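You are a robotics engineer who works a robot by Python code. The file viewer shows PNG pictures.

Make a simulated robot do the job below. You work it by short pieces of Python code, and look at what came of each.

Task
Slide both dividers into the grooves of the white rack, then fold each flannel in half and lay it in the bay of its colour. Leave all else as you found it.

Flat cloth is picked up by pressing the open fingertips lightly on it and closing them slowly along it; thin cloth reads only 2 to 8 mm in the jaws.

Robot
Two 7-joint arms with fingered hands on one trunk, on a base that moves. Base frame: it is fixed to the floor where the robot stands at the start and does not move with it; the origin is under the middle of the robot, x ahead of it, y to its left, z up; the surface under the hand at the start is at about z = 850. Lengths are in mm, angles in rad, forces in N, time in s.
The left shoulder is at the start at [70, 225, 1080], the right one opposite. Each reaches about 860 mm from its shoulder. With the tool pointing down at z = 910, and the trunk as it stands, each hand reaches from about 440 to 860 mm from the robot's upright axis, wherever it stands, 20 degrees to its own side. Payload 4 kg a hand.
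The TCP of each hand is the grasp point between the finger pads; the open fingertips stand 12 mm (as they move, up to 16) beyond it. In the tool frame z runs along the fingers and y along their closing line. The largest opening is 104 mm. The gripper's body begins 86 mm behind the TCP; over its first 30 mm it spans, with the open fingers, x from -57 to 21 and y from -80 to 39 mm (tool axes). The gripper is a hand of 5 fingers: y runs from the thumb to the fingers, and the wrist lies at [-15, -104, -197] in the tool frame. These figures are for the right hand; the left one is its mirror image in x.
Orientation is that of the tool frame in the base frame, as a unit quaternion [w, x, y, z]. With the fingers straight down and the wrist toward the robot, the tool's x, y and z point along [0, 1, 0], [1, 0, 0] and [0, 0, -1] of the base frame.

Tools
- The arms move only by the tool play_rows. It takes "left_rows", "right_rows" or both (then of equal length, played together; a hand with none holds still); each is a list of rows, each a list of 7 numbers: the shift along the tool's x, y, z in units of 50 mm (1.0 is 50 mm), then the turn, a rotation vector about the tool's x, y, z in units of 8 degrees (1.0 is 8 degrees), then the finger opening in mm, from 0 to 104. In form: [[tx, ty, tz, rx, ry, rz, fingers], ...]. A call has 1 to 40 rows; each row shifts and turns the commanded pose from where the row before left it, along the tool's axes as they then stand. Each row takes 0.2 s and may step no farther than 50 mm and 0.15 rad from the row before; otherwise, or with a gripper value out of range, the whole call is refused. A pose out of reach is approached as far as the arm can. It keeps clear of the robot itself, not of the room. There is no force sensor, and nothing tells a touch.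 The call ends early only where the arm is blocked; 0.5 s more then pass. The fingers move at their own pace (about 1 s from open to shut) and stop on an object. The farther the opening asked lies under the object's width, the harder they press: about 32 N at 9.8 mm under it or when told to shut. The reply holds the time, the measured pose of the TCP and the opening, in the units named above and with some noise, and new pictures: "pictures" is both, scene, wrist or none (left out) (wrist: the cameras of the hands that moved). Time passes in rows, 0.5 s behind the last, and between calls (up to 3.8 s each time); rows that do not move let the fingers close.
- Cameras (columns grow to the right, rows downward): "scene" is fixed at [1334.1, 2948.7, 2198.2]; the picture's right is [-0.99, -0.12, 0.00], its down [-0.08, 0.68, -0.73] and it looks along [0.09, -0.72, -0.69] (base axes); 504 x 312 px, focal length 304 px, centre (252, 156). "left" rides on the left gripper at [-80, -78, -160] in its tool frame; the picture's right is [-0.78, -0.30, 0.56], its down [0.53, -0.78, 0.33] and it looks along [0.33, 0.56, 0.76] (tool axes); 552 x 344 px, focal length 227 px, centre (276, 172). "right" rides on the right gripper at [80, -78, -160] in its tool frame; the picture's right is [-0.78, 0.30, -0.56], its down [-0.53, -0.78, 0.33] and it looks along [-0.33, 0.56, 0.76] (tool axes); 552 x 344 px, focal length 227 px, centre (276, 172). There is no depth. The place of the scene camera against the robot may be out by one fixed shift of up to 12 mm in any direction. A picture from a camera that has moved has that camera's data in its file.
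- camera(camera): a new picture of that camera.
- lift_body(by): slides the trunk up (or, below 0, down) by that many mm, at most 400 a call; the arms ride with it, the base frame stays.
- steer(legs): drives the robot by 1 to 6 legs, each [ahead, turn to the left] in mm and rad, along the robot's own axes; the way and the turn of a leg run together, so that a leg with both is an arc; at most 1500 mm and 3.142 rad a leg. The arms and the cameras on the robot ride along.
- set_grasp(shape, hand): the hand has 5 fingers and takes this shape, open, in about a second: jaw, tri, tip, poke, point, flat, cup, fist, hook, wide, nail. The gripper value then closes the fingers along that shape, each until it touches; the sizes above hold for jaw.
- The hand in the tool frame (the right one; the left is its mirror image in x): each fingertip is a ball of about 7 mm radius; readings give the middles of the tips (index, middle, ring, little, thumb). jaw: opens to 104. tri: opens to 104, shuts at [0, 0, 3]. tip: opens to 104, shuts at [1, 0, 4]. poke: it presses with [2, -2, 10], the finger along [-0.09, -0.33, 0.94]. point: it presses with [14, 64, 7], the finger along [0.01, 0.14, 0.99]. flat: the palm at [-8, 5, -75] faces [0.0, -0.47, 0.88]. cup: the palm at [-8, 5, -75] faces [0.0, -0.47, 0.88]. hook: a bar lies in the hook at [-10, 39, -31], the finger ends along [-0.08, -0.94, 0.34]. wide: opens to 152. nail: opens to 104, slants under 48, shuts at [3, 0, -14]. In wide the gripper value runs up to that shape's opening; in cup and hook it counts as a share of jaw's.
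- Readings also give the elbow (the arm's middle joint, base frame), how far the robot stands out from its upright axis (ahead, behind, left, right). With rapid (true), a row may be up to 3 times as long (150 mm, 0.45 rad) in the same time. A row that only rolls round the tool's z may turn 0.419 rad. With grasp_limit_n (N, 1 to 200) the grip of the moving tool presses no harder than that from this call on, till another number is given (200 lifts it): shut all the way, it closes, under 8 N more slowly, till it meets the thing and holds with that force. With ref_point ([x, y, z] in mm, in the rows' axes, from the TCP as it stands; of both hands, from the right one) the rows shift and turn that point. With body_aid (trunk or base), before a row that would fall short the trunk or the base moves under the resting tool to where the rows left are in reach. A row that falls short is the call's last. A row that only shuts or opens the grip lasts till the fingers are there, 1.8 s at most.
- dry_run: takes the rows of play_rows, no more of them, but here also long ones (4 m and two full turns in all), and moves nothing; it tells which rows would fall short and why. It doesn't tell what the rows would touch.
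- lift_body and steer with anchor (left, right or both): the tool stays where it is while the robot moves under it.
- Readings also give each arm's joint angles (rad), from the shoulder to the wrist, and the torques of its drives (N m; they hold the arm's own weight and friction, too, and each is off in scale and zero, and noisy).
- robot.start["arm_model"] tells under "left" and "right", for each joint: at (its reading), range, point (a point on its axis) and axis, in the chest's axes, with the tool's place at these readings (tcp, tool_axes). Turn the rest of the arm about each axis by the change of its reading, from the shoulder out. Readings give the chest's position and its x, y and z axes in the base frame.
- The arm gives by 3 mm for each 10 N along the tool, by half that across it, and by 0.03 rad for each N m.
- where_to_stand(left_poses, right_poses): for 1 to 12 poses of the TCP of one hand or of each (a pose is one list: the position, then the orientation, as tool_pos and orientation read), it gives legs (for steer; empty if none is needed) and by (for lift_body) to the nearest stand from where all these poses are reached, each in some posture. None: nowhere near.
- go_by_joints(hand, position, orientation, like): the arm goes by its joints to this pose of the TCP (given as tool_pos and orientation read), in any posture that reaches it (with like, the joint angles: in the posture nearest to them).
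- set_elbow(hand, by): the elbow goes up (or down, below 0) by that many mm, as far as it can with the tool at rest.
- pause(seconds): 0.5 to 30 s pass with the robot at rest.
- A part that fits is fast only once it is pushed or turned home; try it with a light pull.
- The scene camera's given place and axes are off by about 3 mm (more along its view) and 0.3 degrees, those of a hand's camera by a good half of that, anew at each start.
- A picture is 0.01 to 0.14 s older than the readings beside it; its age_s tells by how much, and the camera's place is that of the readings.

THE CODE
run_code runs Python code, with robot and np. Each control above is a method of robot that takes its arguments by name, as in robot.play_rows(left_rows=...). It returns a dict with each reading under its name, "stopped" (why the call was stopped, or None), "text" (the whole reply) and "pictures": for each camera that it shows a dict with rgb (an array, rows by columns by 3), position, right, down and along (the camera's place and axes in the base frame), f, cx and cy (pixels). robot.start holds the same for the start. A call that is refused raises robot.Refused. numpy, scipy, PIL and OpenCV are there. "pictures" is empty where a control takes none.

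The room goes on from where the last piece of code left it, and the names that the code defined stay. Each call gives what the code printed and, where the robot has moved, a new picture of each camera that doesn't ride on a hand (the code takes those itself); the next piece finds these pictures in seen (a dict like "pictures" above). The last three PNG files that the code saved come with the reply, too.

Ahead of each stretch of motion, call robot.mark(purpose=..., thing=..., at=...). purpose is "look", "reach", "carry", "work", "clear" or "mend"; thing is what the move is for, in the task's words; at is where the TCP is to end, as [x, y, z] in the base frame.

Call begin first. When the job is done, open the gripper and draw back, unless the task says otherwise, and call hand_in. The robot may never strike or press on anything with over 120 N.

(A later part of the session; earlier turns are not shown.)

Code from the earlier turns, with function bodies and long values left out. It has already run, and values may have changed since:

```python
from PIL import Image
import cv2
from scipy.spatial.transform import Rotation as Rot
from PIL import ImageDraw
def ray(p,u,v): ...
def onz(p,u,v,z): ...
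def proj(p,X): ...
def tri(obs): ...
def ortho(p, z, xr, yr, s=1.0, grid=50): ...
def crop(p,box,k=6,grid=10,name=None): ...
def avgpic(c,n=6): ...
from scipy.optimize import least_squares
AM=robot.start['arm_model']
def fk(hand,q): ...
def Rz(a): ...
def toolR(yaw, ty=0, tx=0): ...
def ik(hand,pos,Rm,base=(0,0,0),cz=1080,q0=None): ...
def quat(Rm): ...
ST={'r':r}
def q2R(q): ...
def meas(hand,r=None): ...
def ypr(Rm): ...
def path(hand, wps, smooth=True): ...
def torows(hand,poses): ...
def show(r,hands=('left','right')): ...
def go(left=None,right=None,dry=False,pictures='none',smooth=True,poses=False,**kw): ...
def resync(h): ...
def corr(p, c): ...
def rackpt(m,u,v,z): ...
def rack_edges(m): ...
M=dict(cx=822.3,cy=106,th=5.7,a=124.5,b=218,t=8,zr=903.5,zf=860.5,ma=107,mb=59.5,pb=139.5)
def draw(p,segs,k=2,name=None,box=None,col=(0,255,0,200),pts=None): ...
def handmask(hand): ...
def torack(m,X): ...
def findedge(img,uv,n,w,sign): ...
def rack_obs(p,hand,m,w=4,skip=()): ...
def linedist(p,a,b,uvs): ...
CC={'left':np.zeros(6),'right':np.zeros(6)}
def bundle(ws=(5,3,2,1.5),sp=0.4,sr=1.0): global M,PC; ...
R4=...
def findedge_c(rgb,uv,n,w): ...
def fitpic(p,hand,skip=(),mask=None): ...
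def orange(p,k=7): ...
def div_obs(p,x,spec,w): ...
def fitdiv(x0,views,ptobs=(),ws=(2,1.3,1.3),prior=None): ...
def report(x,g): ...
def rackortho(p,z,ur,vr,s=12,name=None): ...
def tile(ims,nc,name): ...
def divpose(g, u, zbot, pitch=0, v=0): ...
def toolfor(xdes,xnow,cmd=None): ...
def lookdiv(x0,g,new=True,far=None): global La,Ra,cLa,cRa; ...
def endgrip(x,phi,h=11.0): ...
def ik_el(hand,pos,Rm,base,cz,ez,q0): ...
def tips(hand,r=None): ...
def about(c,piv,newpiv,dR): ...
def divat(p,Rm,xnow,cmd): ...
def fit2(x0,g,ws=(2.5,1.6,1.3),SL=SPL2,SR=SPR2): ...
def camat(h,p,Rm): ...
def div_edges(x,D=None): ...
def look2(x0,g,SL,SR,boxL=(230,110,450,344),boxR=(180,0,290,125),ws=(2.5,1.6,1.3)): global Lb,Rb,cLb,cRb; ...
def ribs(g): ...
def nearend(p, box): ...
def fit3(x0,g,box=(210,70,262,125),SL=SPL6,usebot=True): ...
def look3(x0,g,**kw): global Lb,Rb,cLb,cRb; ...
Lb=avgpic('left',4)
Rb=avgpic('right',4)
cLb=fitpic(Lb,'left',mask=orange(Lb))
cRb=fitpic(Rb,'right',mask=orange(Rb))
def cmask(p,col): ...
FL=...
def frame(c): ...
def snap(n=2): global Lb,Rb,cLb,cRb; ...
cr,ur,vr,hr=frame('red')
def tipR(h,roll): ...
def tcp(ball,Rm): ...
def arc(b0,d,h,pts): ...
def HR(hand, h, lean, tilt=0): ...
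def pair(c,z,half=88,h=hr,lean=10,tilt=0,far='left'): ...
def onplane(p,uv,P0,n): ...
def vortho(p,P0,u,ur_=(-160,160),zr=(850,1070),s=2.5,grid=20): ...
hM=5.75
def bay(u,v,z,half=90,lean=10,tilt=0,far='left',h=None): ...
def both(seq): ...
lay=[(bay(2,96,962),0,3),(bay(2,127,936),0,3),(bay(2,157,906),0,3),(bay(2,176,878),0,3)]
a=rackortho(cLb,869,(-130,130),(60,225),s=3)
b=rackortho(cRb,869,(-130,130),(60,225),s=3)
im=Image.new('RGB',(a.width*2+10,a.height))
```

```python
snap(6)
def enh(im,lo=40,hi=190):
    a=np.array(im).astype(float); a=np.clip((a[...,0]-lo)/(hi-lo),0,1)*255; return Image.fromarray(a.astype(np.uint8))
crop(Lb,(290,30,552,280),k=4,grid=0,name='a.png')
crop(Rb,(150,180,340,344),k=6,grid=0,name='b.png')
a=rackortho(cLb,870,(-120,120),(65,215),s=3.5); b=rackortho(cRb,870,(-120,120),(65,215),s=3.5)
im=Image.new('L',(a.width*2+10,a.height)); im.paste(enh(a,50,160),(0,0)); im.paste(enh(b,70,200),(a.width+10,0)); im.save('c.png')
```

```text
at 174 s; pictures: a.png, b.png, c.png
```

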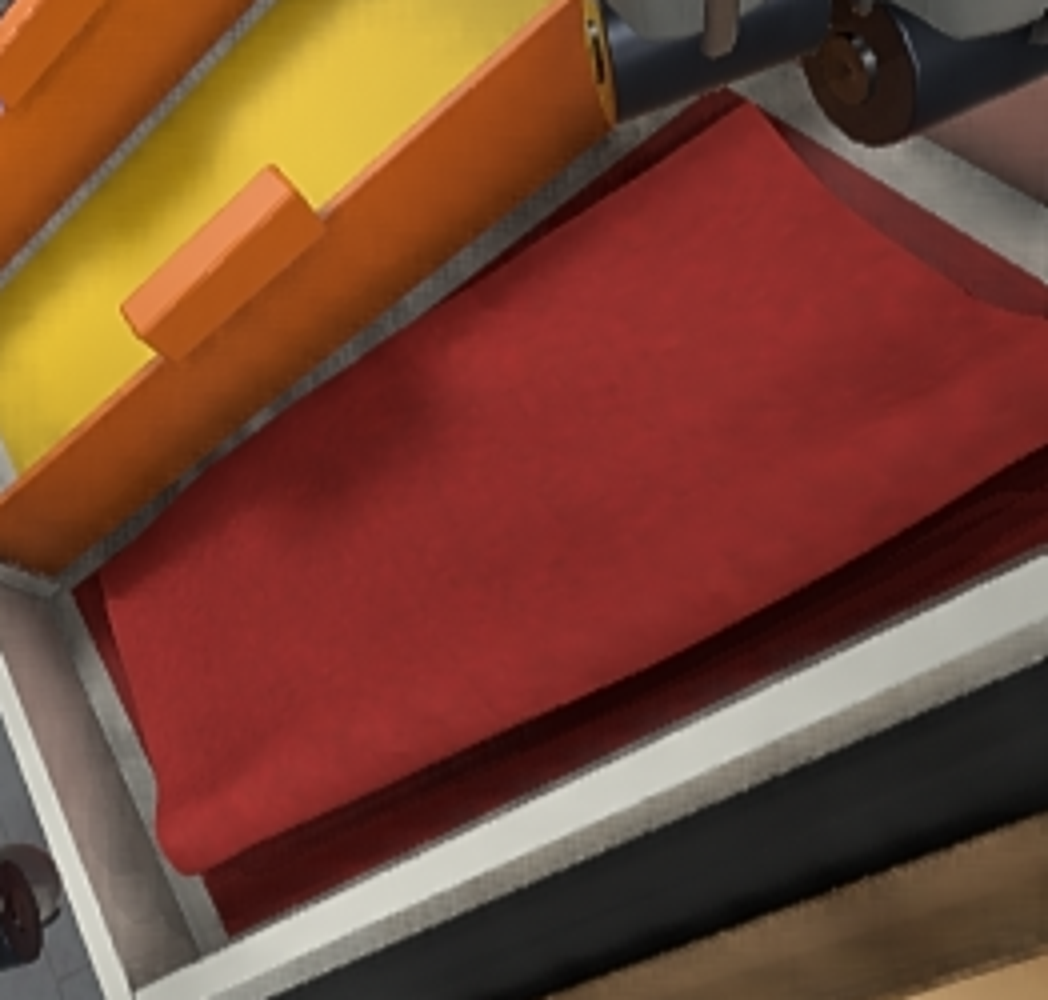

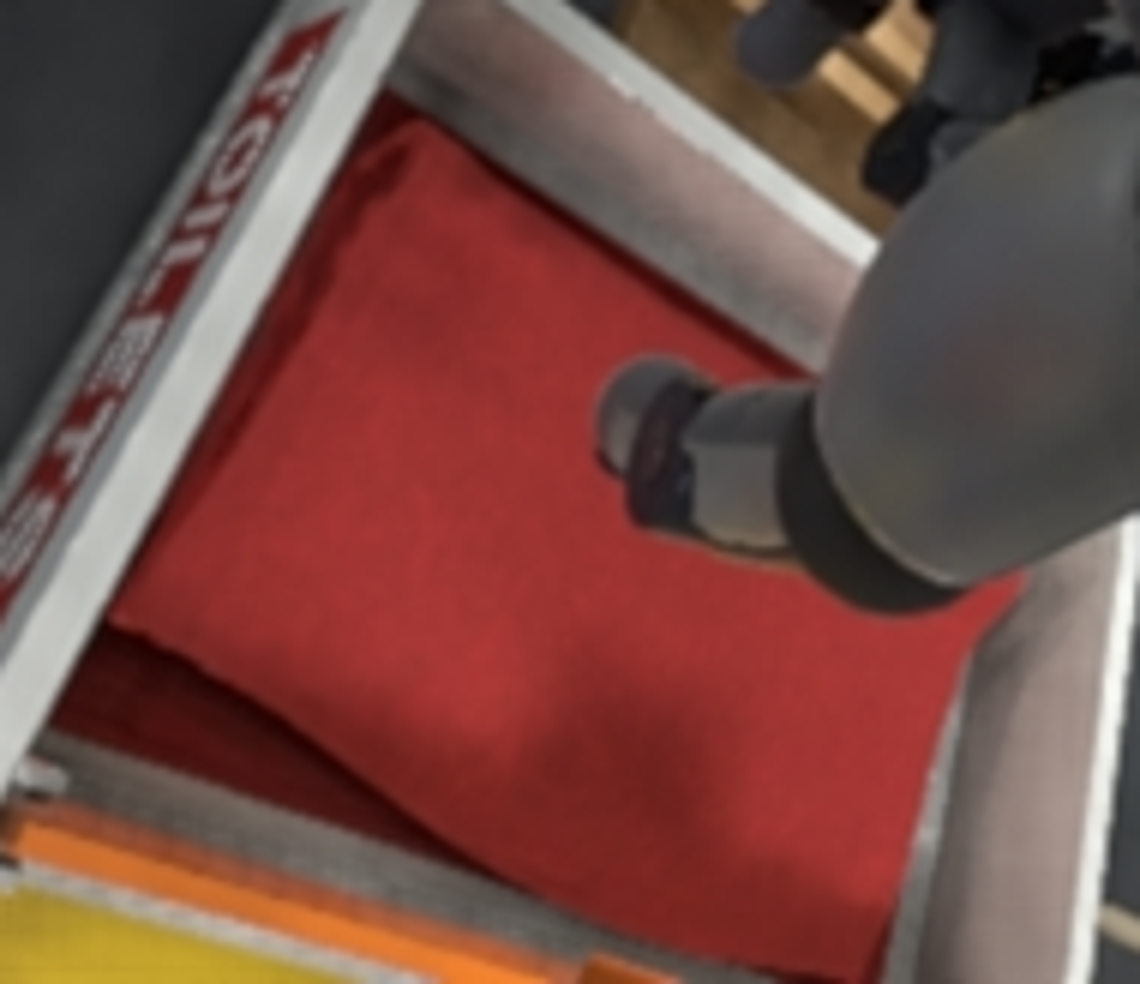

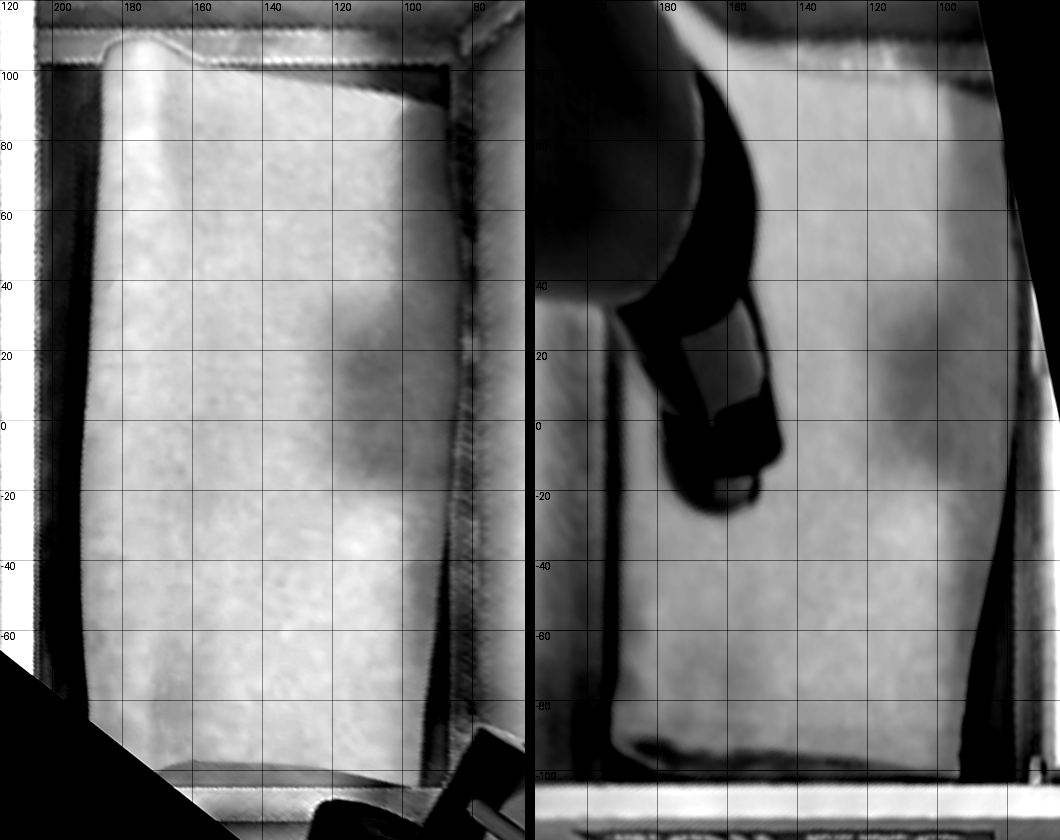

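```python
def findpics(o,name,depth=0):
    out=[]
    if isinstance(o,dict):
        if 'rgb' in o and 'position' in o: return [(name,o)]
        if depth<3:
            for k,v in o.items(): out+=findpics(v,f'{name}[{k!r}]',depth+1)
    elif isinstance(o,(list,tuple)) and depth<3 and len(o)<60:
        for i,v in enumerate(o): out+=findpics(v,f'{name}[{i}]',depth+1)
    return out
allp=[]
for k,v in list(globals().items()):
    if k.startswith('_') or k=='allp': continue
    allp+=findpics(v,k)
seenid=set()
for n_,p in allp:
    if id(p['rgb']) in seenid or p['rgb'].shape[1]!=552: continue
    seenid.add(id(p['rgb']))
    W=np.c_[FL['red'],np.full(4,857.)]; uv=proj(p,W)
    ok=((uv[:,0]>0)&(uv[:,0]<552)&(uv[:,1]>0)&(uv[:,1]<344)&((W-p['position'])@p['along']>0)).sum()
    print(n_,np.round(p['position']),ok)
```

```text
P['left'] [ 398.  304. 1244.] 1
P['right'] [ 528.   -3. 1168.] 2
L0 [ 398.  304. 1244.] 1
R0 [ 528.   -3. 1168.] 2
L1 [ 613.  403. 1242.] 0
R1 [ 713.   84. 1167.] 0
L2 [ 712.  446. 1124.] 1
R2 [ 532. -156. 1170.] 4
PICS[6][1] [ 717.  448. 1088.] 1
L4 [ 744.  107. 1140.] 1
R4 [ 531. -156. 1170.] 4
La [ 751.  109. 1124.] 1
Ra [ 533. -156. 1172.] 4
Lb [ 781.  349. 1111.] 0
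Rb [ 621.  172. 1114.] 0
PT[0][0] [ 517.  129. 1147.] 2
pic [ 755.   12. 1070.] 0
at 174 s; pictures: none, as the robot has not moved
```

```python
def fortho(p,c,u,z,ur_=(-125,125),vr_=(-125,125),s=3,grid=20):
    v=np.array([-u[1],u[0],0]); us=np.arange(ur_[1],ur_[0],-1/s); vs=np.arange(vr_[1],vr_[0],-1/s); Vv,Uu=np.meshgrid(vs,us)
    W=np.array([c[0],c[1],z])+Uu[...,None]*u+Vv[...,None]*v
    uv=proj(p,W).astype(np.float32); uv[((W-p['position'])@p['along'])<=1]=-100
    im=Image.fromarray(cv2.remap(p['rgb'],uv[...,0]-.5,uv[...,1]-.5,cv2.INTER_CUBIC)); d=ImageDraw.Draw(im,'RGBA')
    if grid:
        for x in range(int(np.ceil(ur_[0]/grid))*grid,ur_[1]+1,grid): d.line([(0,(ur_[1]-x)*s),(im.width,(ur_[1]-x)*s)],fill=(255,255,255,60)); d.text((1,(ur_[1]-x)*s),str(x),fill=(0,255,255))
        for y in range(int(np.ceil(vr_[0]/grid))*grid,vr_[1]+1,grid): d.line([((vr_[1]-y)*s,0),((vr_[1]-y)*s,im.height)],fill=(255,255,255,60)); d.text(((vr_[1]-y)*s+1,1),str(y),fill=(0,255,255))
    return im
fortho(corr(R4,CC['right']),cr,ur,857).save('a.png')
# heights from two views: v of edges in rectified pictures
def prof(p,z,u0,vs,w=6):
    us=np.linspace(u0-w,u0+w,13); W=np.array([[rackpt(M,u,v,z) for v in vs] for u in us]); uv=proj(p,W).astype(np.float32)
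    return cv2.remap(p['rgb'].astype(np.float32),uv[...,0]-.5,uv[...,1]-.5,cv2.INTER_LINEAR).mean(0)
from scipy.ndimage import gaussian_filter1d
def edge(p,z,u0,v0,v1,ch=0,sg=1.5):
    vs=np.arange(v0-6,v1+6,.25); a=prof(p,z,u0,vs); a=a[:,0]-a[:,1] if ch=='rg' else a[:,ch]
    g=gaussian_filter1d(a,sg*4,order=1); m=(vs>=v0)&(vs<=v1); i=np.argmax(np.where(m,g,-9)); return vs[i]
def trv(u0,v0,v1,ch=0,sg=1.5):
    a=edge(cLb,865,u0,v0,v1,ch,sg); b=edge(cRb,865,u0,v0,v1,ch,sg)
    cl=torack(M,cLb['position']); cr_=torack(M,cRb['position'])
    kl=(cl[1]-a)/(cl[2]-865); kr=(cr_[1]-b)/(cr_[2]-865); dz=(b-a)/(kl-kr)
    return round(a,1),round(b,1),'v',round(a+kl*dz,1),'z',round(865+dz,1)
for u0 in (-85,-65): print('patch',u0,trv(u0,74,84,'rg'))
for u0 in (-90,-80,-65,-50): print('edge',u0,trv(u0,85,98))
for u0 in (-20,0,20,40,60): print('edge',u0,trv(u0,74,88,'rg'))
for u0 in (-50,-35,50,65,80): print('shadow',u0,trv(u0,93,108,0,2))
for u0 in (-5,5,15): print('tab shadow',u0,trv(u0,108,128,0,3))
```

```text
patch -85 (np.float64(83.5), np.float64(78.0), 'v', np.float64(77.8), 'z', np.float64(856.2))
patch -65 (np.float64(84.0), np.float64(78.0), 'v', np.float64(77.8), 'z', np.float64(855.4))
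edge -90 (np.float64(91.2), np.float64(93.8), 'v', np.float64(93.6), 'z', np.float64(868.8))
edge -80 (np.float64(90.2), np.float64(92.5), 'v', np.float64(92.4), 'z', np.float64(868.4))
edge -65 (np.float64(88.2), np.float64(90.5), 'v', np.float64(90.4), 'z', np.float64(868.4))
edge -50 (np.float64(87.0), np.float64(87.5), 'v', np.float64(87.5), 'z', np.float64(865.8))
edge -20 (np.float64(82.8), np.float64(80.0), 'v', np.float64(79.9), 'z', np.float64(860.7))
edge 0 (np.float64(81.2), np.float64(78.2), 'v', np.float64(78.1), 'z', np.float64(860.3))
edge 20 (np.float64(80.2), np.float64(77.2), 'v', np.float64(77.1), 'z', np.float64(860.3))
edge 40 (np.float64(79.8), np.float64(77.5), 'v', np.float64(77.4), 'z', np.float64(861.5))
edge 60 (np.float64(81.2), np.float64(78.2), 'v', np.float64(78.1), 'z', np.float64(860.3))
shadow -50 (np.float64(95.5), np.float64(98.0), 'v', np.float64(97.8), 'z', np.float64(868.8))
shadow -35 (np.float64(96.5), np.float64(96.5), 'v', np.float64(96.5), 'z', np.float64(865.0))
shadow 50 (np.float64(99.2), np.float64(98.2), 'v', np.float64(98.3), 'z', np.float64(863.4))
shadow 65 (np.float64(98.2), np.float64(98.8), 'v', np.float64(98.7), 'z', np.float64(865.8))
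shadow 80 (np.float64(97.8), np.float64(96.5), 'v', np.float64(96.6), 'z', np.float64(863.1))
tab shadow -5 (np.float64(118.5), np.float64(121.5), 'v', np.float64(120.8), 'z', np.float64(869.6))
tab shadow 5 (np.float64(116.8), np.float64(117.5), 'v', np.float64(117.3), 'z', np.float64(866.2))
tab shadow 15 (np.float64(115.8), np.float64(117.0), 'v', np.float64(116.7), 'z', np.float64(866.9))
at 174 s; pictures: a.png
```

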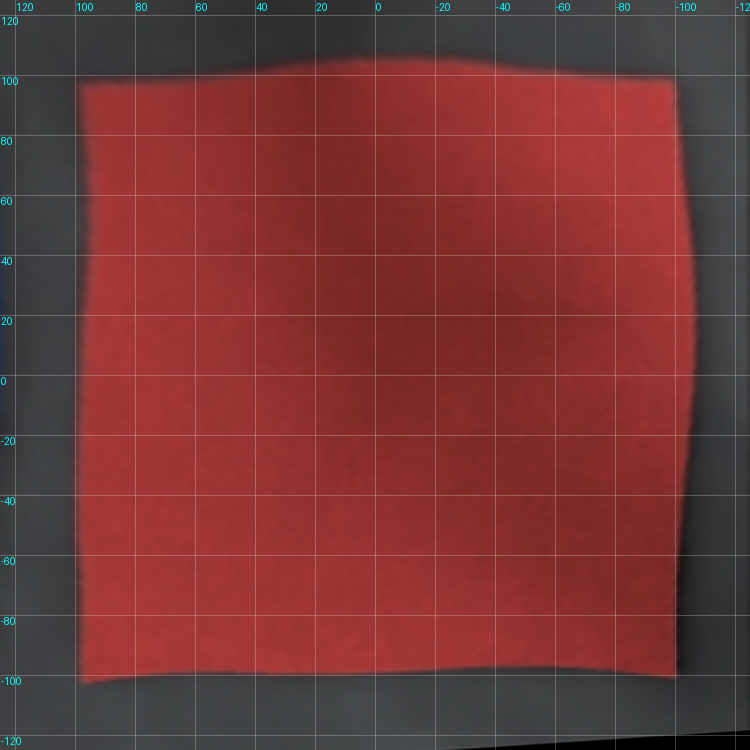

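```python
cb,ub,vb,hb=frame('blue'); cy,uy,vy,hy=frame('yellow')
print(cb,hb,cy,hy)
def margin(hand,q):
    rg=np.array(AM[hand]['range']); return np.minimum(q-rg[:,0],rg[:,1]-q).min()
def ikm(hand,pos,Rm,base,cz,q0):
    Rb_=Rz(base[2]); p=Rb_.T@(np.array(pos,float)-[base[0],base[1],cz]); Rt=Rb_.T@Rm
    rg=np.array(AM[hand]['range'])
    def f(q):
        x,Rr,pts=fk(hand,q); m=np.minimum(q-rg[:,0],rg[:,1]-q)
        return np.r_[(x-p),Rot.from_matrix(Rr@Rt.T).as_rotvec()*200,np.maximum(0,1020-(pts[3][2]+cz))*.05,np.maximum(0,.3-m)*3]
    s=least_squares(f,np.clip(q0,rg[:,0]+.02,rg[:,1]-.02),bounds=(rg[:,0],rg[:,1]),max_nfev=40); x,Rr,pts=fk(hand,s.x)
    return s.x,np.linalg.norm(s.fun[:6]),margin(hand,s.x),Rb_@pts[3]+[base[0],base[1],cz]
q00={h:np.array(ST['r'][h+'_joint angles']) for h in ('left','right')}
print(np.array(AM['left']['range']).T)
def score(poses,base,cz):
    out=[]
    for i,h in enumerate(('left','right')):
        q=q00[h]; o=[]
        for p in poses:
            q,e,m,el=ikm(h,p[i][0],p[i][1],base,cz,q); o.append(m if e<1 else -e/100)
        out.append(min(o))
    return np.round(out,2)
import time; t0=time.time()
for far in ('left','right'):
  for hd in (-0.5,-0.3,-0.1,0.1,0.3,0.5):
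    B=(188,138,hd); ln=10
    sets={'bluepick':[pair((541,214),z,91,hb,ln,0,far) for z in (860,1040)],'yelpick':[pair((517,448),z,92,hy,ln,0,far) for z in (860,1040)],
      'yelbay':[bay(0,v,z,90,ln,0,far) for v,z in ((46,1045),(-34,878))],'bluebayB':[bay(0,v,z,90,ln,0,far) for v,z in ((-187,1030),(-107,878))],'bluebayA':[bay(0,v,z,90,ln,0,far) for v,z in ((-95,1045),(-175,878))]}
    print(far,hd,{k:score(v,B,1200).tolist() for k,v in sets.items()})
print(time.time()-t0)
```

```text
[535.5  213.75   0.  ] 4.787710489777978 [511.5  448.38   0.  ] 0.7917254521918436
[[-1.15 -0.4  -2.57  0.03 -2.86 -2.01 -3.  ]
 [ 2.97  2.57  2.57  2.51  2.86  2.01  3.  ]]
left -0.5 {'bluepick': [0.04, 0.3], 'yelpick': [0.22, -1.04], 'yelbay': [0.76, 0.13], 'bluebayB': [0.75, 0.32], 'bluebayA': [0.69, 0.32]}
left -0.3 {'bluepick': [0.16, 0.29], 'yelpick': [0.4, -0.64], 'yelbay': [0.78, 0.37], 'bluebayB': [-0.12, 0.52], 'bluebayA': [-0.11, 0.59]}
left -0.1 {'bluepick': [0.31, 0.15], 'yelpick': [0.47, -0.22], 'yelbay': [0.19, 0.67], 'bluebayB': [-0.4, 0.53], 'bluebayA': [-0.45, 0.58]}
left 0.1 {'bluepick': [0.48, 0.01], 'yelpick': [0.59, 0.08], 'yelbay': [-0.32, 0.65], 'bluebayB': [-0.77, 0.65], 'bluebayA': [-0.82, 0.63]}
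left 0.3 {'bluepick': [0.67, -0.27], 'yelpick': [0.6, 0.23], 'yelbay': [-0.68, 0.63], 'bluebayB': [-1.26, 0.74], 'bluebayA': [-1.31, 0.66]}
left 0.5 {'bluepick': [0.58, -0.56], 'yelpick': [0.53, 0.3], 'yelbay': [-1.16, 0.47], 'bluebayB': [-1.84, 0.62], 'bluebayA': [-1.89, 0.54]}
right -0.5 {'bluepick': [-1.13, 0.15], 'yelpick': [-0.88, -1.15], 'yelbay': [0.39, -1.0], 'bluebayB': [0.72, -0.98], 'bluebayA': [0.62, -1.04]}
right -0.3 {'bluepick': [-0.86, 0.31], 'yelpick': [-0.03, -0.61], 'yelbay': [0.55, -0.63], 'bluebayB': [0.71, -0.65], 'bluebayA': [0.73, -0.71]}
right -0.1 {'bluepick': [-0.56, 0.56], 'yelpick': [0.0, -0.09], 'yelbay': [0.73, -0.3], 'bluebayB': [0.4, -0.34], 'bluebayA': [0.42, -0.4]}
right 0.1 {'bluepick': [-0.25, 0.56], 'yelpick': [0.05, 0.21], 'yelbay': [0.56, 0.2], 'bluebayB': [0.08, -0.06], 'bluebayA': [0.09, -0.11]}
right 0.3 {'bluepick': [0.03, 0.38], 'yelpick': [0.16, 0.37], 'yelbay': [0.26, 0.53], 'bluebayB': [-0.42, 0.42], 'bluebayA': [-0.4, 0.37]}
right 0.5 {'bluepick': [0.18, 0.22], 'yelpick': [0.3, 0.53], 'yelbay': [-0.09, 0.53], 'bluebayB': [-0.99, 0.55], 'bluebayA': [-0.94, 0.59]}
35.210777282714844
at 174 s; pictures: none, as the robot has not moved
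```

```python
def pair(c,z,half=88,h=hr,lean=10,tilt=0,far='left'):
    u=np.array([np.cos(np.radians(h)),np.sin(np.radians(h)),0])
    ll,lr=(lean,lean) if np.isscalar(lean) else lean
    Rl=HR('left',h,ll,tilt);Rr=HR('right',h,lr,tilt)
    c=np.array([c[0],c[1],z],float); s=1 if far=='left' else -1
    offL=np.array([0.5,-1.0,0]); offR=np.array([-1,-0.5,-2.0])
    return (tcp(c+s*half*u+offL,Rl),Rl),(tcp(c-s*half*u+offR,Rr),Rr)
def detail(poses,base,cz):
    for p in poses:
        o=[]
        for i,h in enumerate(('left','right')):
            q,e,m,el=ikm(h,p[i][0],p[i][1],base,cz,q00[h]); rg=np.array(AM[h]['range']); j=np.argmin(np.minimum(q-rg[:,0],rg[:,1]-q))
            o.append(f'{h[0]} e{e:.0f} m{m:.2f} j{j} el{el.round()}')
        print('   ',*o)
for hd in (-0.3,-0.36,-0.42):
    B=(188,138,hd); print(hd)
    detail([pair((541,214),960,91,hb,(10,10)),pair((541,214),860,91,hb,(10,10)),pair((545,190),980,91,hb,(10,10)),bay(-190,-60,1035,90,(12,10)),bay(0,-187,1020,90,(15,10)),bay(0,-187,960,90,(15,10)),bay(0,-107,878,90,(15,10))],B,1200)
```

```text
-0.3
    l e0 m0.17 j3 el[ 491.  615. 1177.] r e0 m0.29 j3 el[ 488. -206. 1111.]
    l e0 m0.27 j3 el[ 496.  606. 1139.] r e0 m0.39 j3 el[ 441. -211. 1020.]
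    l e0 m0.18 j3 el[ 517.  599. 1192.] r e0 m0.24 j3 el[ 475. -225. 1098.]
    l e0 m0.67 j3 el[ 632.  443. 1200.] r e0 m0.41 j3 el[ 393. -353. 1158.]
    l e0 m0.29 j3 el[ 626.  205. 1202.] r e0 m0.54 j5 el[ 453. -288. 1148.]
    l e0 m0.25 j3 el[ 623.  199. 1174.] r e0 m0.63 j5 el[ 447. -288. 1123.]
    l e0 m0.69 j1 el[ 642.  310. 1125.] r e0 m0.66 j1 el[ 452. -249. 1071.]
-0.36
    l e0 m0.13 j3 el[ 491.  614. 1188.] r e0 m0.33 j3 el[ 471. -207. 1107.]
    l e0 m0.24 j3 el[ 496.  605. 1141.] r e0 m0.43 j3 el[ 427. -211. 1020.]
    l e0 m0.14 j3 el[ 516.  599. 1189.] r e0 m0.29 j3 el[ 460. -226. 1097.]
    l e0 m0.61 j3 el[ 640.  445. 1203.] r e0 m0.47 j3 el[ 385. -347. 1151.]
    l e0 m0.55 j1 el[ 651.  237. 1194.] r e0 m0.53 j5 el[ 448. -276. 1154.]
    l e0 m0.54 j3 el[ 650.  236. 1169.] r e0 m0.61 j5 el[ 443. -276. 1128.]
    l e0 m0.80 j1 el[ 652.  323. 1114.] r e0 m0.56 j1 el[ 447. -236. 1076.]
-0.42
    l e0 m0.09 j3 el[ 489.  612. 1197.] r e0 m0.37 j3 el[ 456. -209. 1107.]
    l e0 m0.20 j3 el[ 512.  598. 1176.] r e0 m0.46 j1 el[ 413. -210. 1020.]
    l e0 m0.10 j3 el[ 514.  598. 1194.] r e0 m0.33 j3 el[ 445. -227. 1097.]
    l e0 m0.56 j3 el[ 647.  446. 1201.] r e0 m0.52 j3 el[ 378. -336. 1134.]
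    l e0 m0.69 j1 el[ 668.  253. 1187.] r e0 m0.52 j5 el[ 443. -262. 1161.]
    l e0 m0.69 j1 el[ 666.  253. 1162.] r e0 m0.57 j1 el[ 439. -261. 1135.]
    l e0 m0.92 j1 el[ 661.  333. 1111.] r e0 m0.45 j1 el[ 441. -220. 1077.]
at 174 s; pictures: none, as the robot has not moved
```

```python
def prerot(pose,dth,B=None):
    B=B or (188,138); Rq=Rz(dth); c=np.array([B[0],B[1],0.]); return (c+Rq@(pose[0]-c),Rq@pose[1])
DT=-0.235
hov=pair((541,214),965,91,hb,(11,10))
hovR=prerot(hov[1],-DT); hovL=prerot(hov[0],-DT)
RLb=HR('left',hM,10)
def lp(u,v,z): return tcp(rackpt(M,u,v,z)+[1,-1,0],RLb)
Lw=[(lp(80,160,950),RLb,20,2),(lp(42,136,895),RLb,0,4),(lp(40,135,874),RLb,0,3),(lp(40,135,874),RLb,0,1),(lp(40,157,874),RLb,0,5)]
Rw=[(hovR[0],hovR[1],56,12)]
rr=go(left=Lw,right=Rw,dry=True)
if 'every row' in rr['text']:
    robot.mark(purpose='work',thing='red flannel',at=[float(x) for x in Lw[-1][0].round()])
    r=go(left=Lw,right=Rw)
    print([torack(M,t).round(1) for t in tips('left')[[0,4]]])
    snap(3)
    rackortho(cLb,865,(-130,130),(60,225),s=3,name='c.png')
```

```text
every row is in reach
left fingertips at the last pose, as now bent (base frame): [[850.0, 238.0, 874.0], [846.0, 272.0, 926.0], [861.0, 276.0, 935.0], [870.0, 278.0, 944.0], [844.0, 297.0, 874.0]]
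right fingertips at the last pose, as now bent (base frame): [[418.0, 293.0, 965.0], [429.0, 261.0, 1017.0], [443.0, 263.0, 1028.0], [453.0, 265.0, 1036.0], [437.0, 237.0, 965.0]]
t 177.3 stopped None
left [846.4 265.8 877.9] [-84.03  10.28  -1.11] grip 0.1 err [-1.23 -0.48  0.45] q [1.197, 0.691, -1.326, 1.197, 1.798, -0.956, -1.124] tq [16.94, 1.54, 7.18, 1.68, 0.24, 0.34, -0.02] elbow [547.1, 527.2, 1111.9]
right [427.5 264.7 969.7] [107.82  -9.91  -1.  ] grip 54.5 err [1.74 0.05 3.25] q [1.148, 0.068, -1.431, 2.204, 1.087, -1.244, 0.017] tq [8.67, -0.05, 6.18, 1.6, 0.15, 0.55, 0.28] elbow [535.2, -125.0, 1069.7]
[array([ 38.2, 153.3, 873.6]), array([ 40.5, 159.6, 875.9])]
at 177 s; pictures: scene, a.png, b.png, c.png
```

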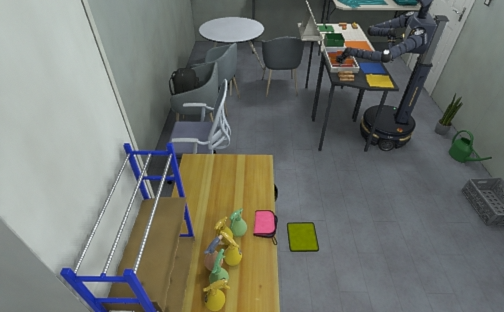

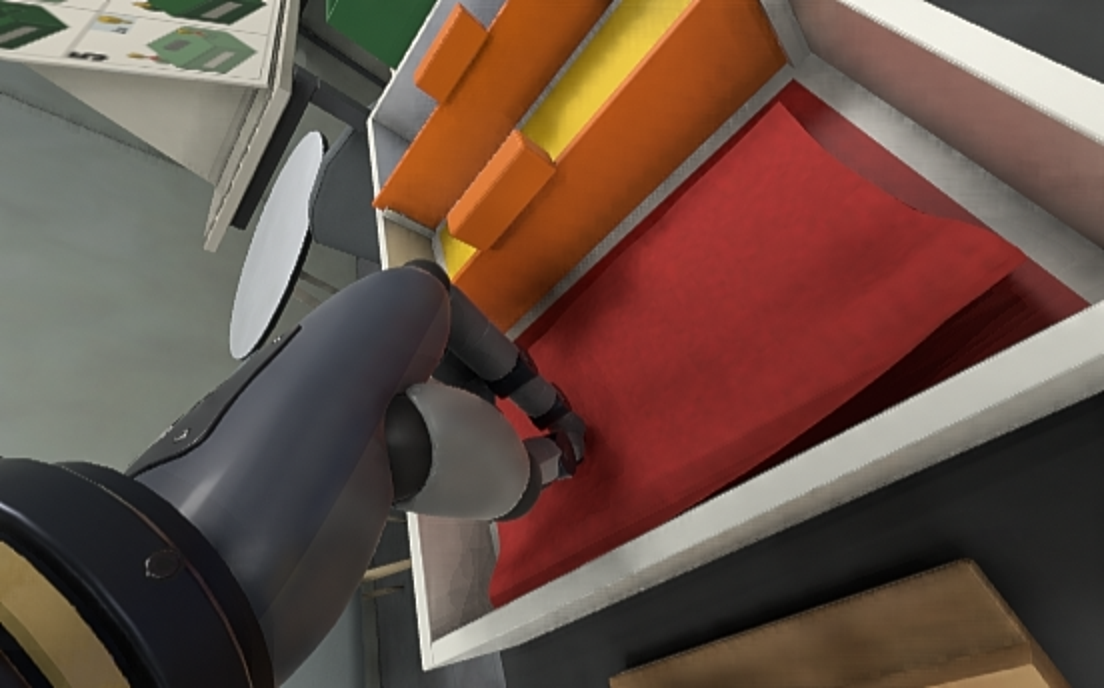

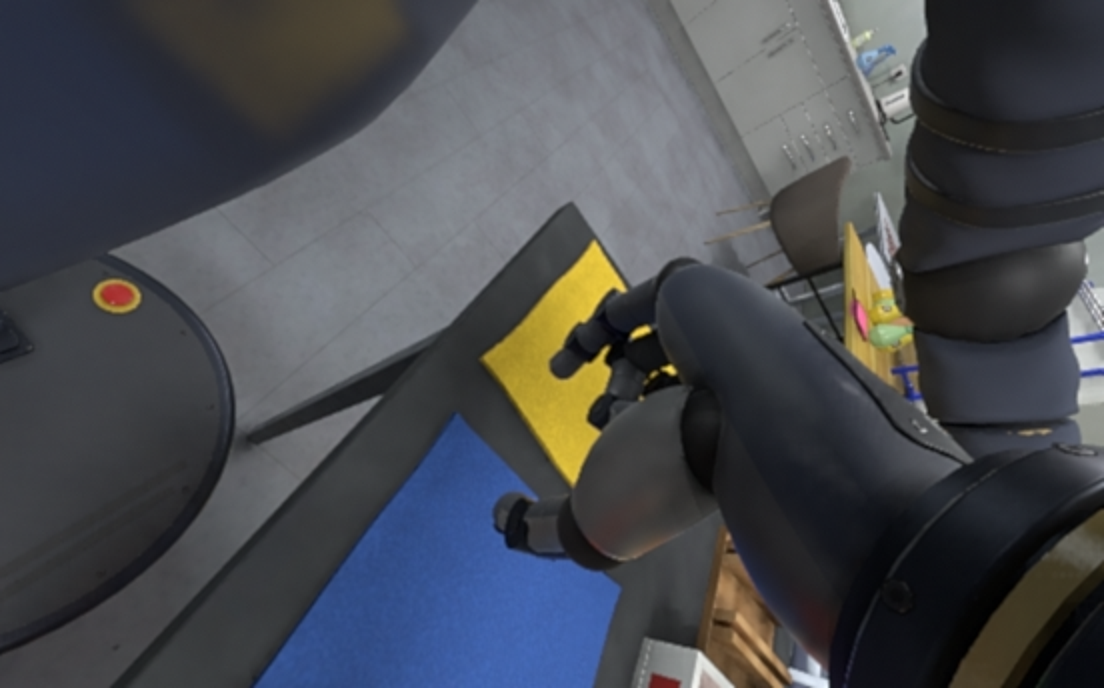

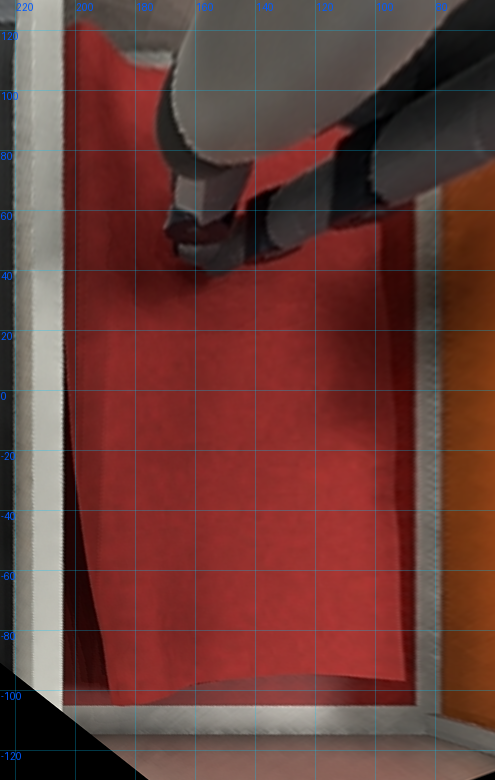

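```python
robot.mark(purpose='clear',thing='red flannel',at=[float(x) for x in lp(20,160,950).round()])
r=go(left=[(lp(40,156,895),RLb,0,2),(lp(10,165,955),RLb,14,3)])
snap(4)
rackortho(cLb,866,(-130,130),(60,225),s=3.5,name='c.png')
```

```text
t 178.7 stopped None
left [815.4 271.9 959.6] [-84.04  10.29  -1.  ] grip 12.3 err [-1.58  0.66  1.15] q [1.292, 0.82, -1.29, 1.445, 1.763, -1.047, -0.932] tq [16.18, 1.85, 8.21, 1.61, 0.32, 0.49, -0.05] elbow [534.3, 559.6, 1141.5]
at 179 s; pictures: scene, a.png, b.png, c.png
```

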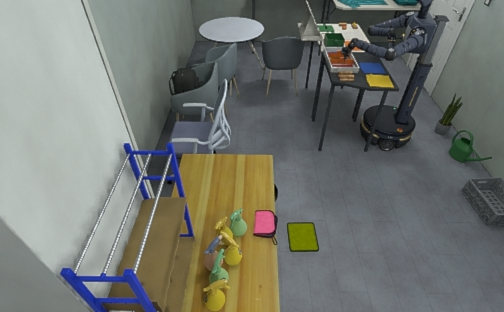

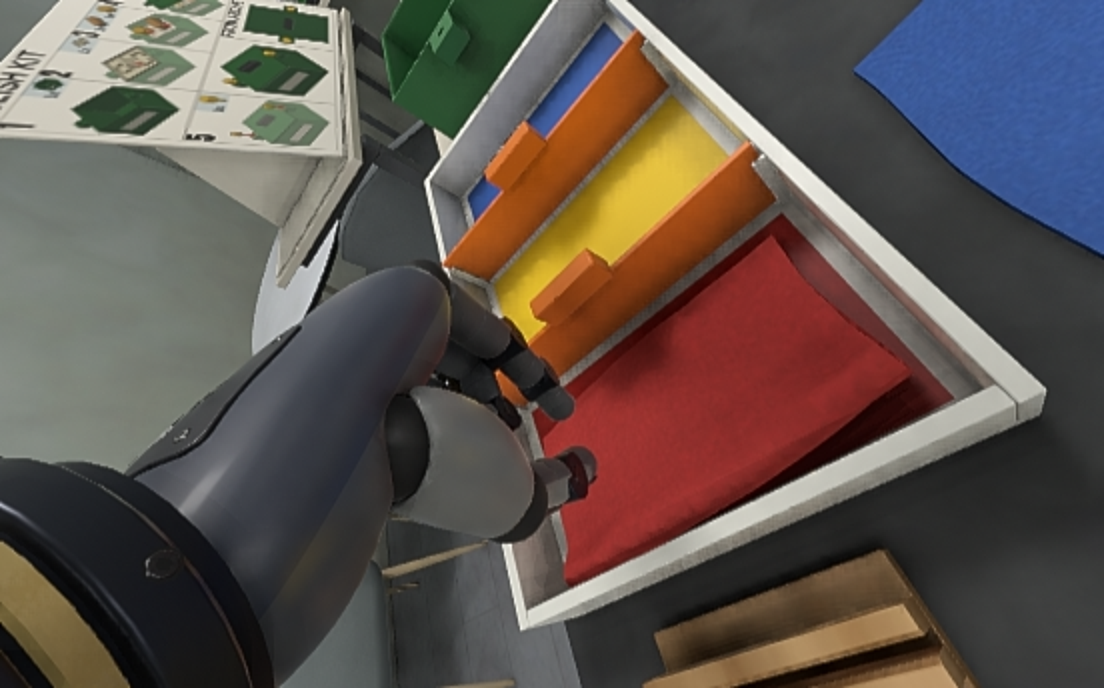

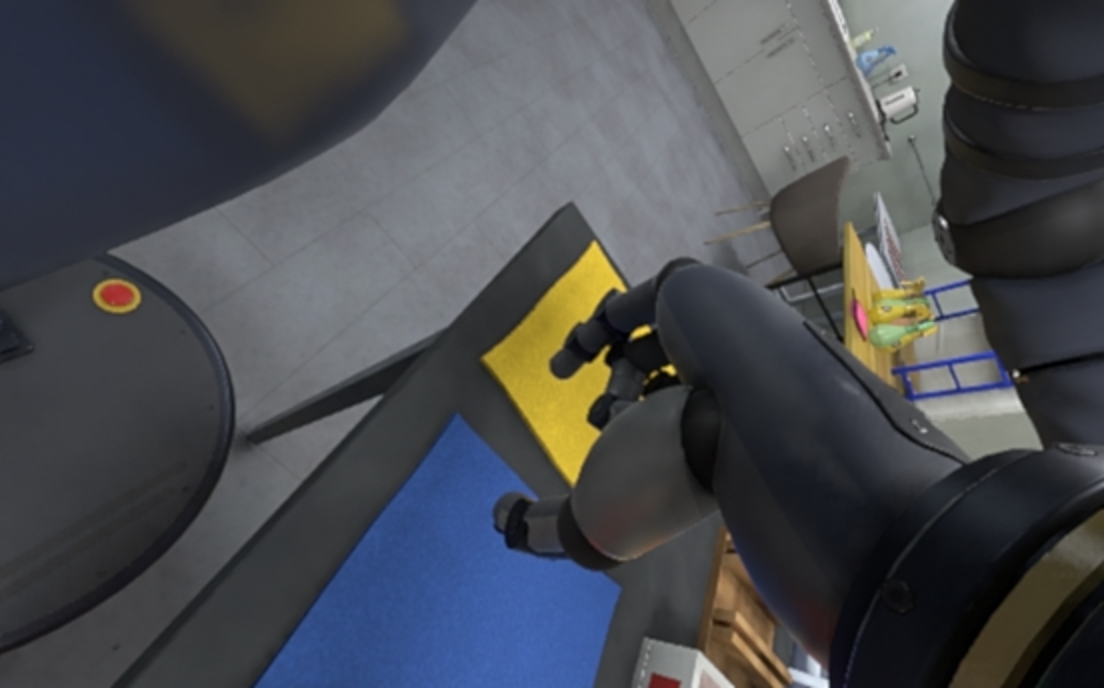

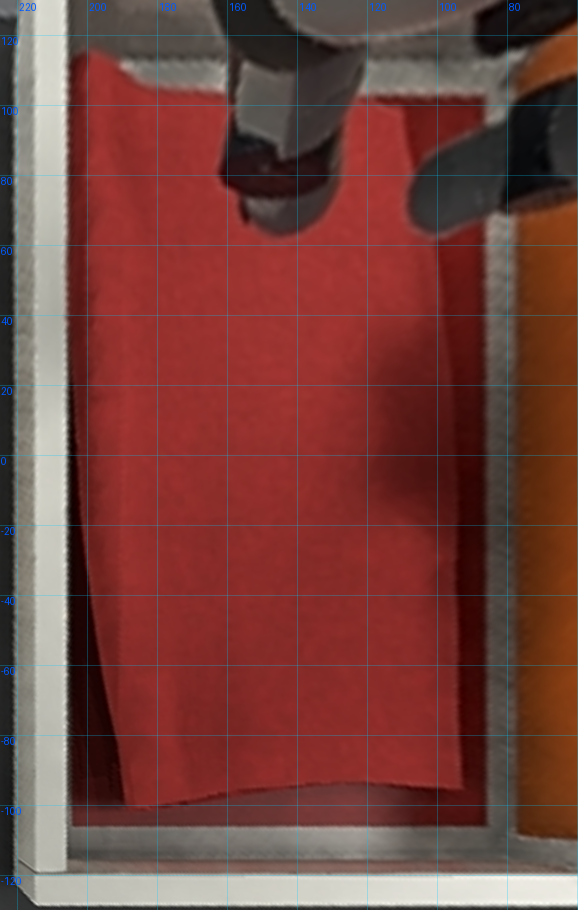

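```python
Lw=[(hovL[0],hovL[1],56,8)]
rr=go(left=Lw,dry=True)
if 'every row' in rr['text']:
    robot.mark(purpose='reach',thing='blue flannel',at=[float(x) for x in hov[0][0].round()])
    r=go(left=Lw)
    r=robot.steer(legs=[[0,DT]]); ST['r']=r; resync('left'); resync('right'); print(r['text'])
    snap(4)
    a=fortho(cLb,cb,ub,857,s=2.4); b=fortho(cRb,cb,ub,857,s=2.4)
    im=Image.new('RGB',(a.width*2+10,a.height)); im.paste(a,(0,0)); im.paste(b,(a.width+10,0)); im.save('c.png')
```

```text
every row is in reach
left fingertips at the last pose, as now bent (base frame): [[603.0, 308.0, 964.0], [596.0, 325.0, 1015.0], [609.0, 333.0, 1026.0], [619.0, 338.0, 1035.0], [595.0, 335.0, 965.0]]
t 180.9 stopped None
left [599.3 323.1 967.3] [-71.26  11.21  -1.16] grip 54.5 err [-0.79  1.51 -1.14] q [1.171, 1.452, -1.318, 2.395, 1.4, -0.819, -0.257] tq [7.47, 3.36, 6.37, 0.9, -0.11, 0.66, -0.09] elbow [367.6, 676.1, 1183.6]
clock: 182.7
left_tool_pos: [629.6, 222.2, 967.7]
left_orientation: [0.006, 0.994, 0.045, 0.097]
left_grip_width: 55.0
left_shape: tip
left_fingertips: [[0.3, 35.4, 3.5], [8.0, -3.7, -47.6], [25.2, -7.2, -55.2], [37.3, -8.1, -61.7], [1.0, -35.6, 2.9]]
left_joint angles: [1.171, 1.45, -1.316, 2.391, 1.403, -0.82, -0.258]
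left_joint torques: [6.91, 3.32, 6.43, 0.82, -0.19, 0.63, -0.04]
left_elbow: [487.5, 616.8, 1182.8]
right_tool_pos: [448.5, 206.1, 970.5]
right_orientation: [0.087, -0.04, 0.995, 0.012]
right_grip_width: 54.5
right_shape: tip
right_fingertips: [[0.6, 34.6, 4.0], [-8.7, -4.3, -46.9], [-24.8, -7.2, -56.3], [-35.7, -7.6, -62.2], [0.5, -35.2, 3.5]]
right_joint angles: [1.15, 0.065, -1.429, 2.206, 1.087, -1.246, 0.021]
right_joint torques: [8.47, 0.65, 6.14, 1.91, 0.1, 0.48, 0.33]
right_elbow: [466.5, -198.5, 1068.9]
trunk travel left (down, up): [-698.0, 242.0]
robot x, y, heading: [188.8, 139.4, -0.333]
stands out: [451.0, 270.0, 619.0, 308.0]
chest position: [188.2, 139.6, 1203.6]
chest axes: [[0.9446, -0.3283, 0.0001], [0.3283, 0.9446, -0.0004], [0.0001, 0.0004, 1.0]]
at 183 s; pictures: scene, a.png, b.png, c.png
```

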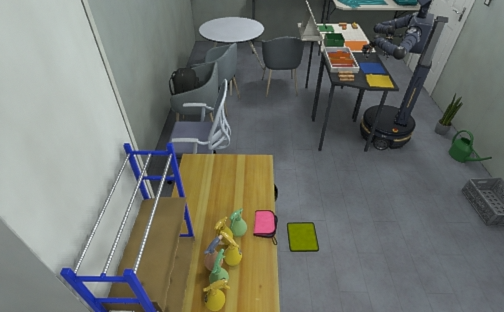

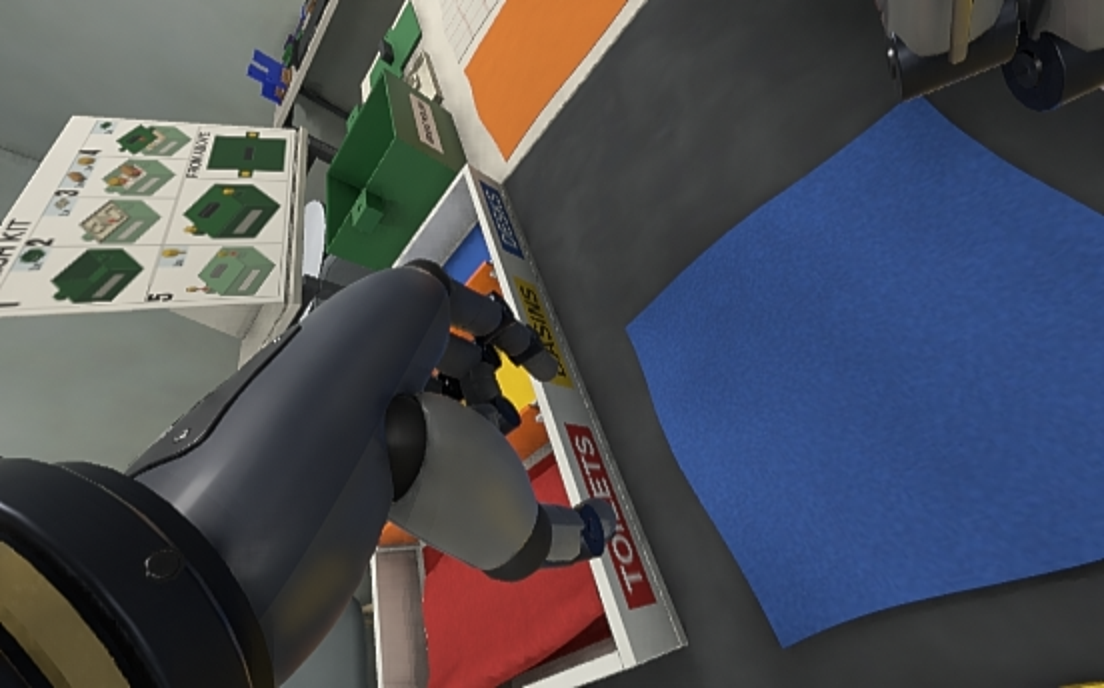

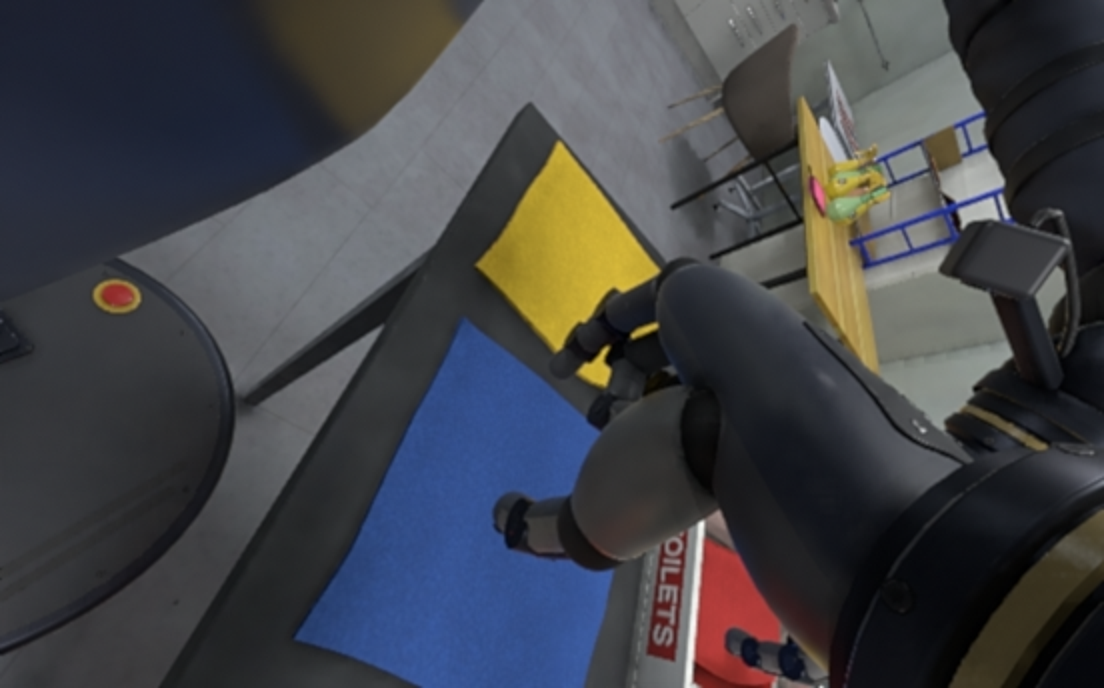

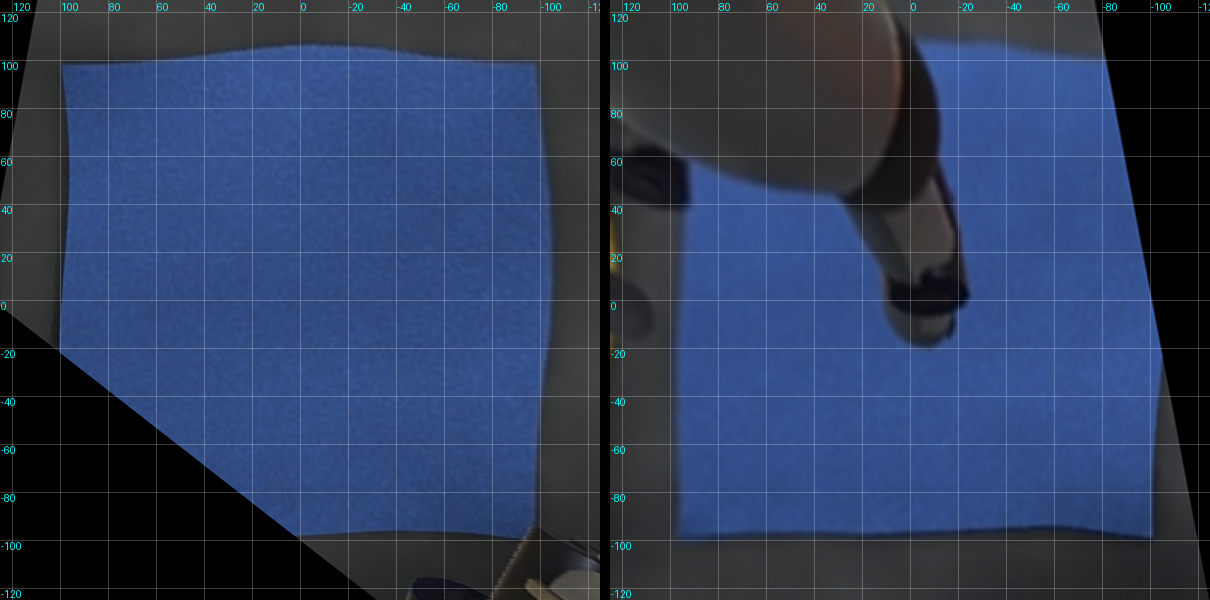

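```python
BASE=(188.5,139.4,-0.333)
RLp=HR('left',hb,11); RRp=HR('right',hb,10)
bL=cb+93*ub-3.5*vb; bR=cb-85*ub-5*vb
print(bL,bR)
Lw=[(tcp(bL+[0,0,876],RLp),RLp,56,5)]; Rw=[(tcp(bR+[0,0,876],RRp),RRp,56,5)]
rr=go(left=Lw,right=Rw,dry=True)
if 'every row' in rr['text']:
    robot.mark(purpose='reach',thing='blue flannel',at=[float(x) for x in tcp(bL+[0,0,860],RLp).round()])
    r=go(left=Lw,right=Rw)
    snap(2)
    a=fortho(cLb,cb,ub,857,s=2.4); b=fortho(cRb,cb,ub,857,s=2.4)
    im=Image.new('RGB',(a.width*2+10,a.height)); im.paste(a,(0,0)); im.paste(b,(a.width+10,0)); im.save('c.png')
    for h in ('left','right'): print(h,[np.round([(t-cb)@ub,(t-cb)@vb,t[2]],1) for t in tips(h)[[0,4]]])
```

```text
[628.47 218.02   0.  ] [451.21 201.67   0.  ]
every row is in reach
left fingertips at the last pose, as now bent (base frame): [[632.0, 183.0, 876.0], [627.0, 221.0, 927.0], [642.0, 227.0, 938.0], [652.0, 229.0, 947.0], [627.0, 254.0, 876.0]]
right fingertips at the last pose, as now bent (base frame): [[449.0, 237.0, 876.0], [452.0, 197.0, 927.0], [467.0, 195.0, 938.0], [476.0, 195.0, 946.0], [454.0, 167.0, 875.0]]
t 184.1 stopped None
left [628.4 219.2 877.7] [-84.88  11.01  -0.49] grip 55.0 err [ 0.6   1.18 -1.74] q [0.976, 1.372, -1.433, 2.304, 1.108, -0.646, -0.197] tq [7.37, 5.11, 6.15, 2.8, -0.23, 0.75, -0.07] elbow [500.1, 608.0, 1156.0]
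right [451.8 201.1 879.1] [94.52 -9.92 -0.99] grip 54.5 err [ 1.19 -0.47 -0.35] q [1.0, 0.147, -1.602, 2.126, 0.906, -1.091, -0.091] tq [7.72, 0.27, 5.52, 3.86, 0.16, 0.63, 0.26] elbow [432.7, -211.5, 1024.5]
left [array([ 94.1, -37.7, 874.6]), array([ 94.4,  33.3, 874.7])]
right [array([-84.3,  29. , 875.6]), array([-84.4, -40.8, 875. ])]
at 184 s; pictures: scene, a.png, b.png, c.png
```

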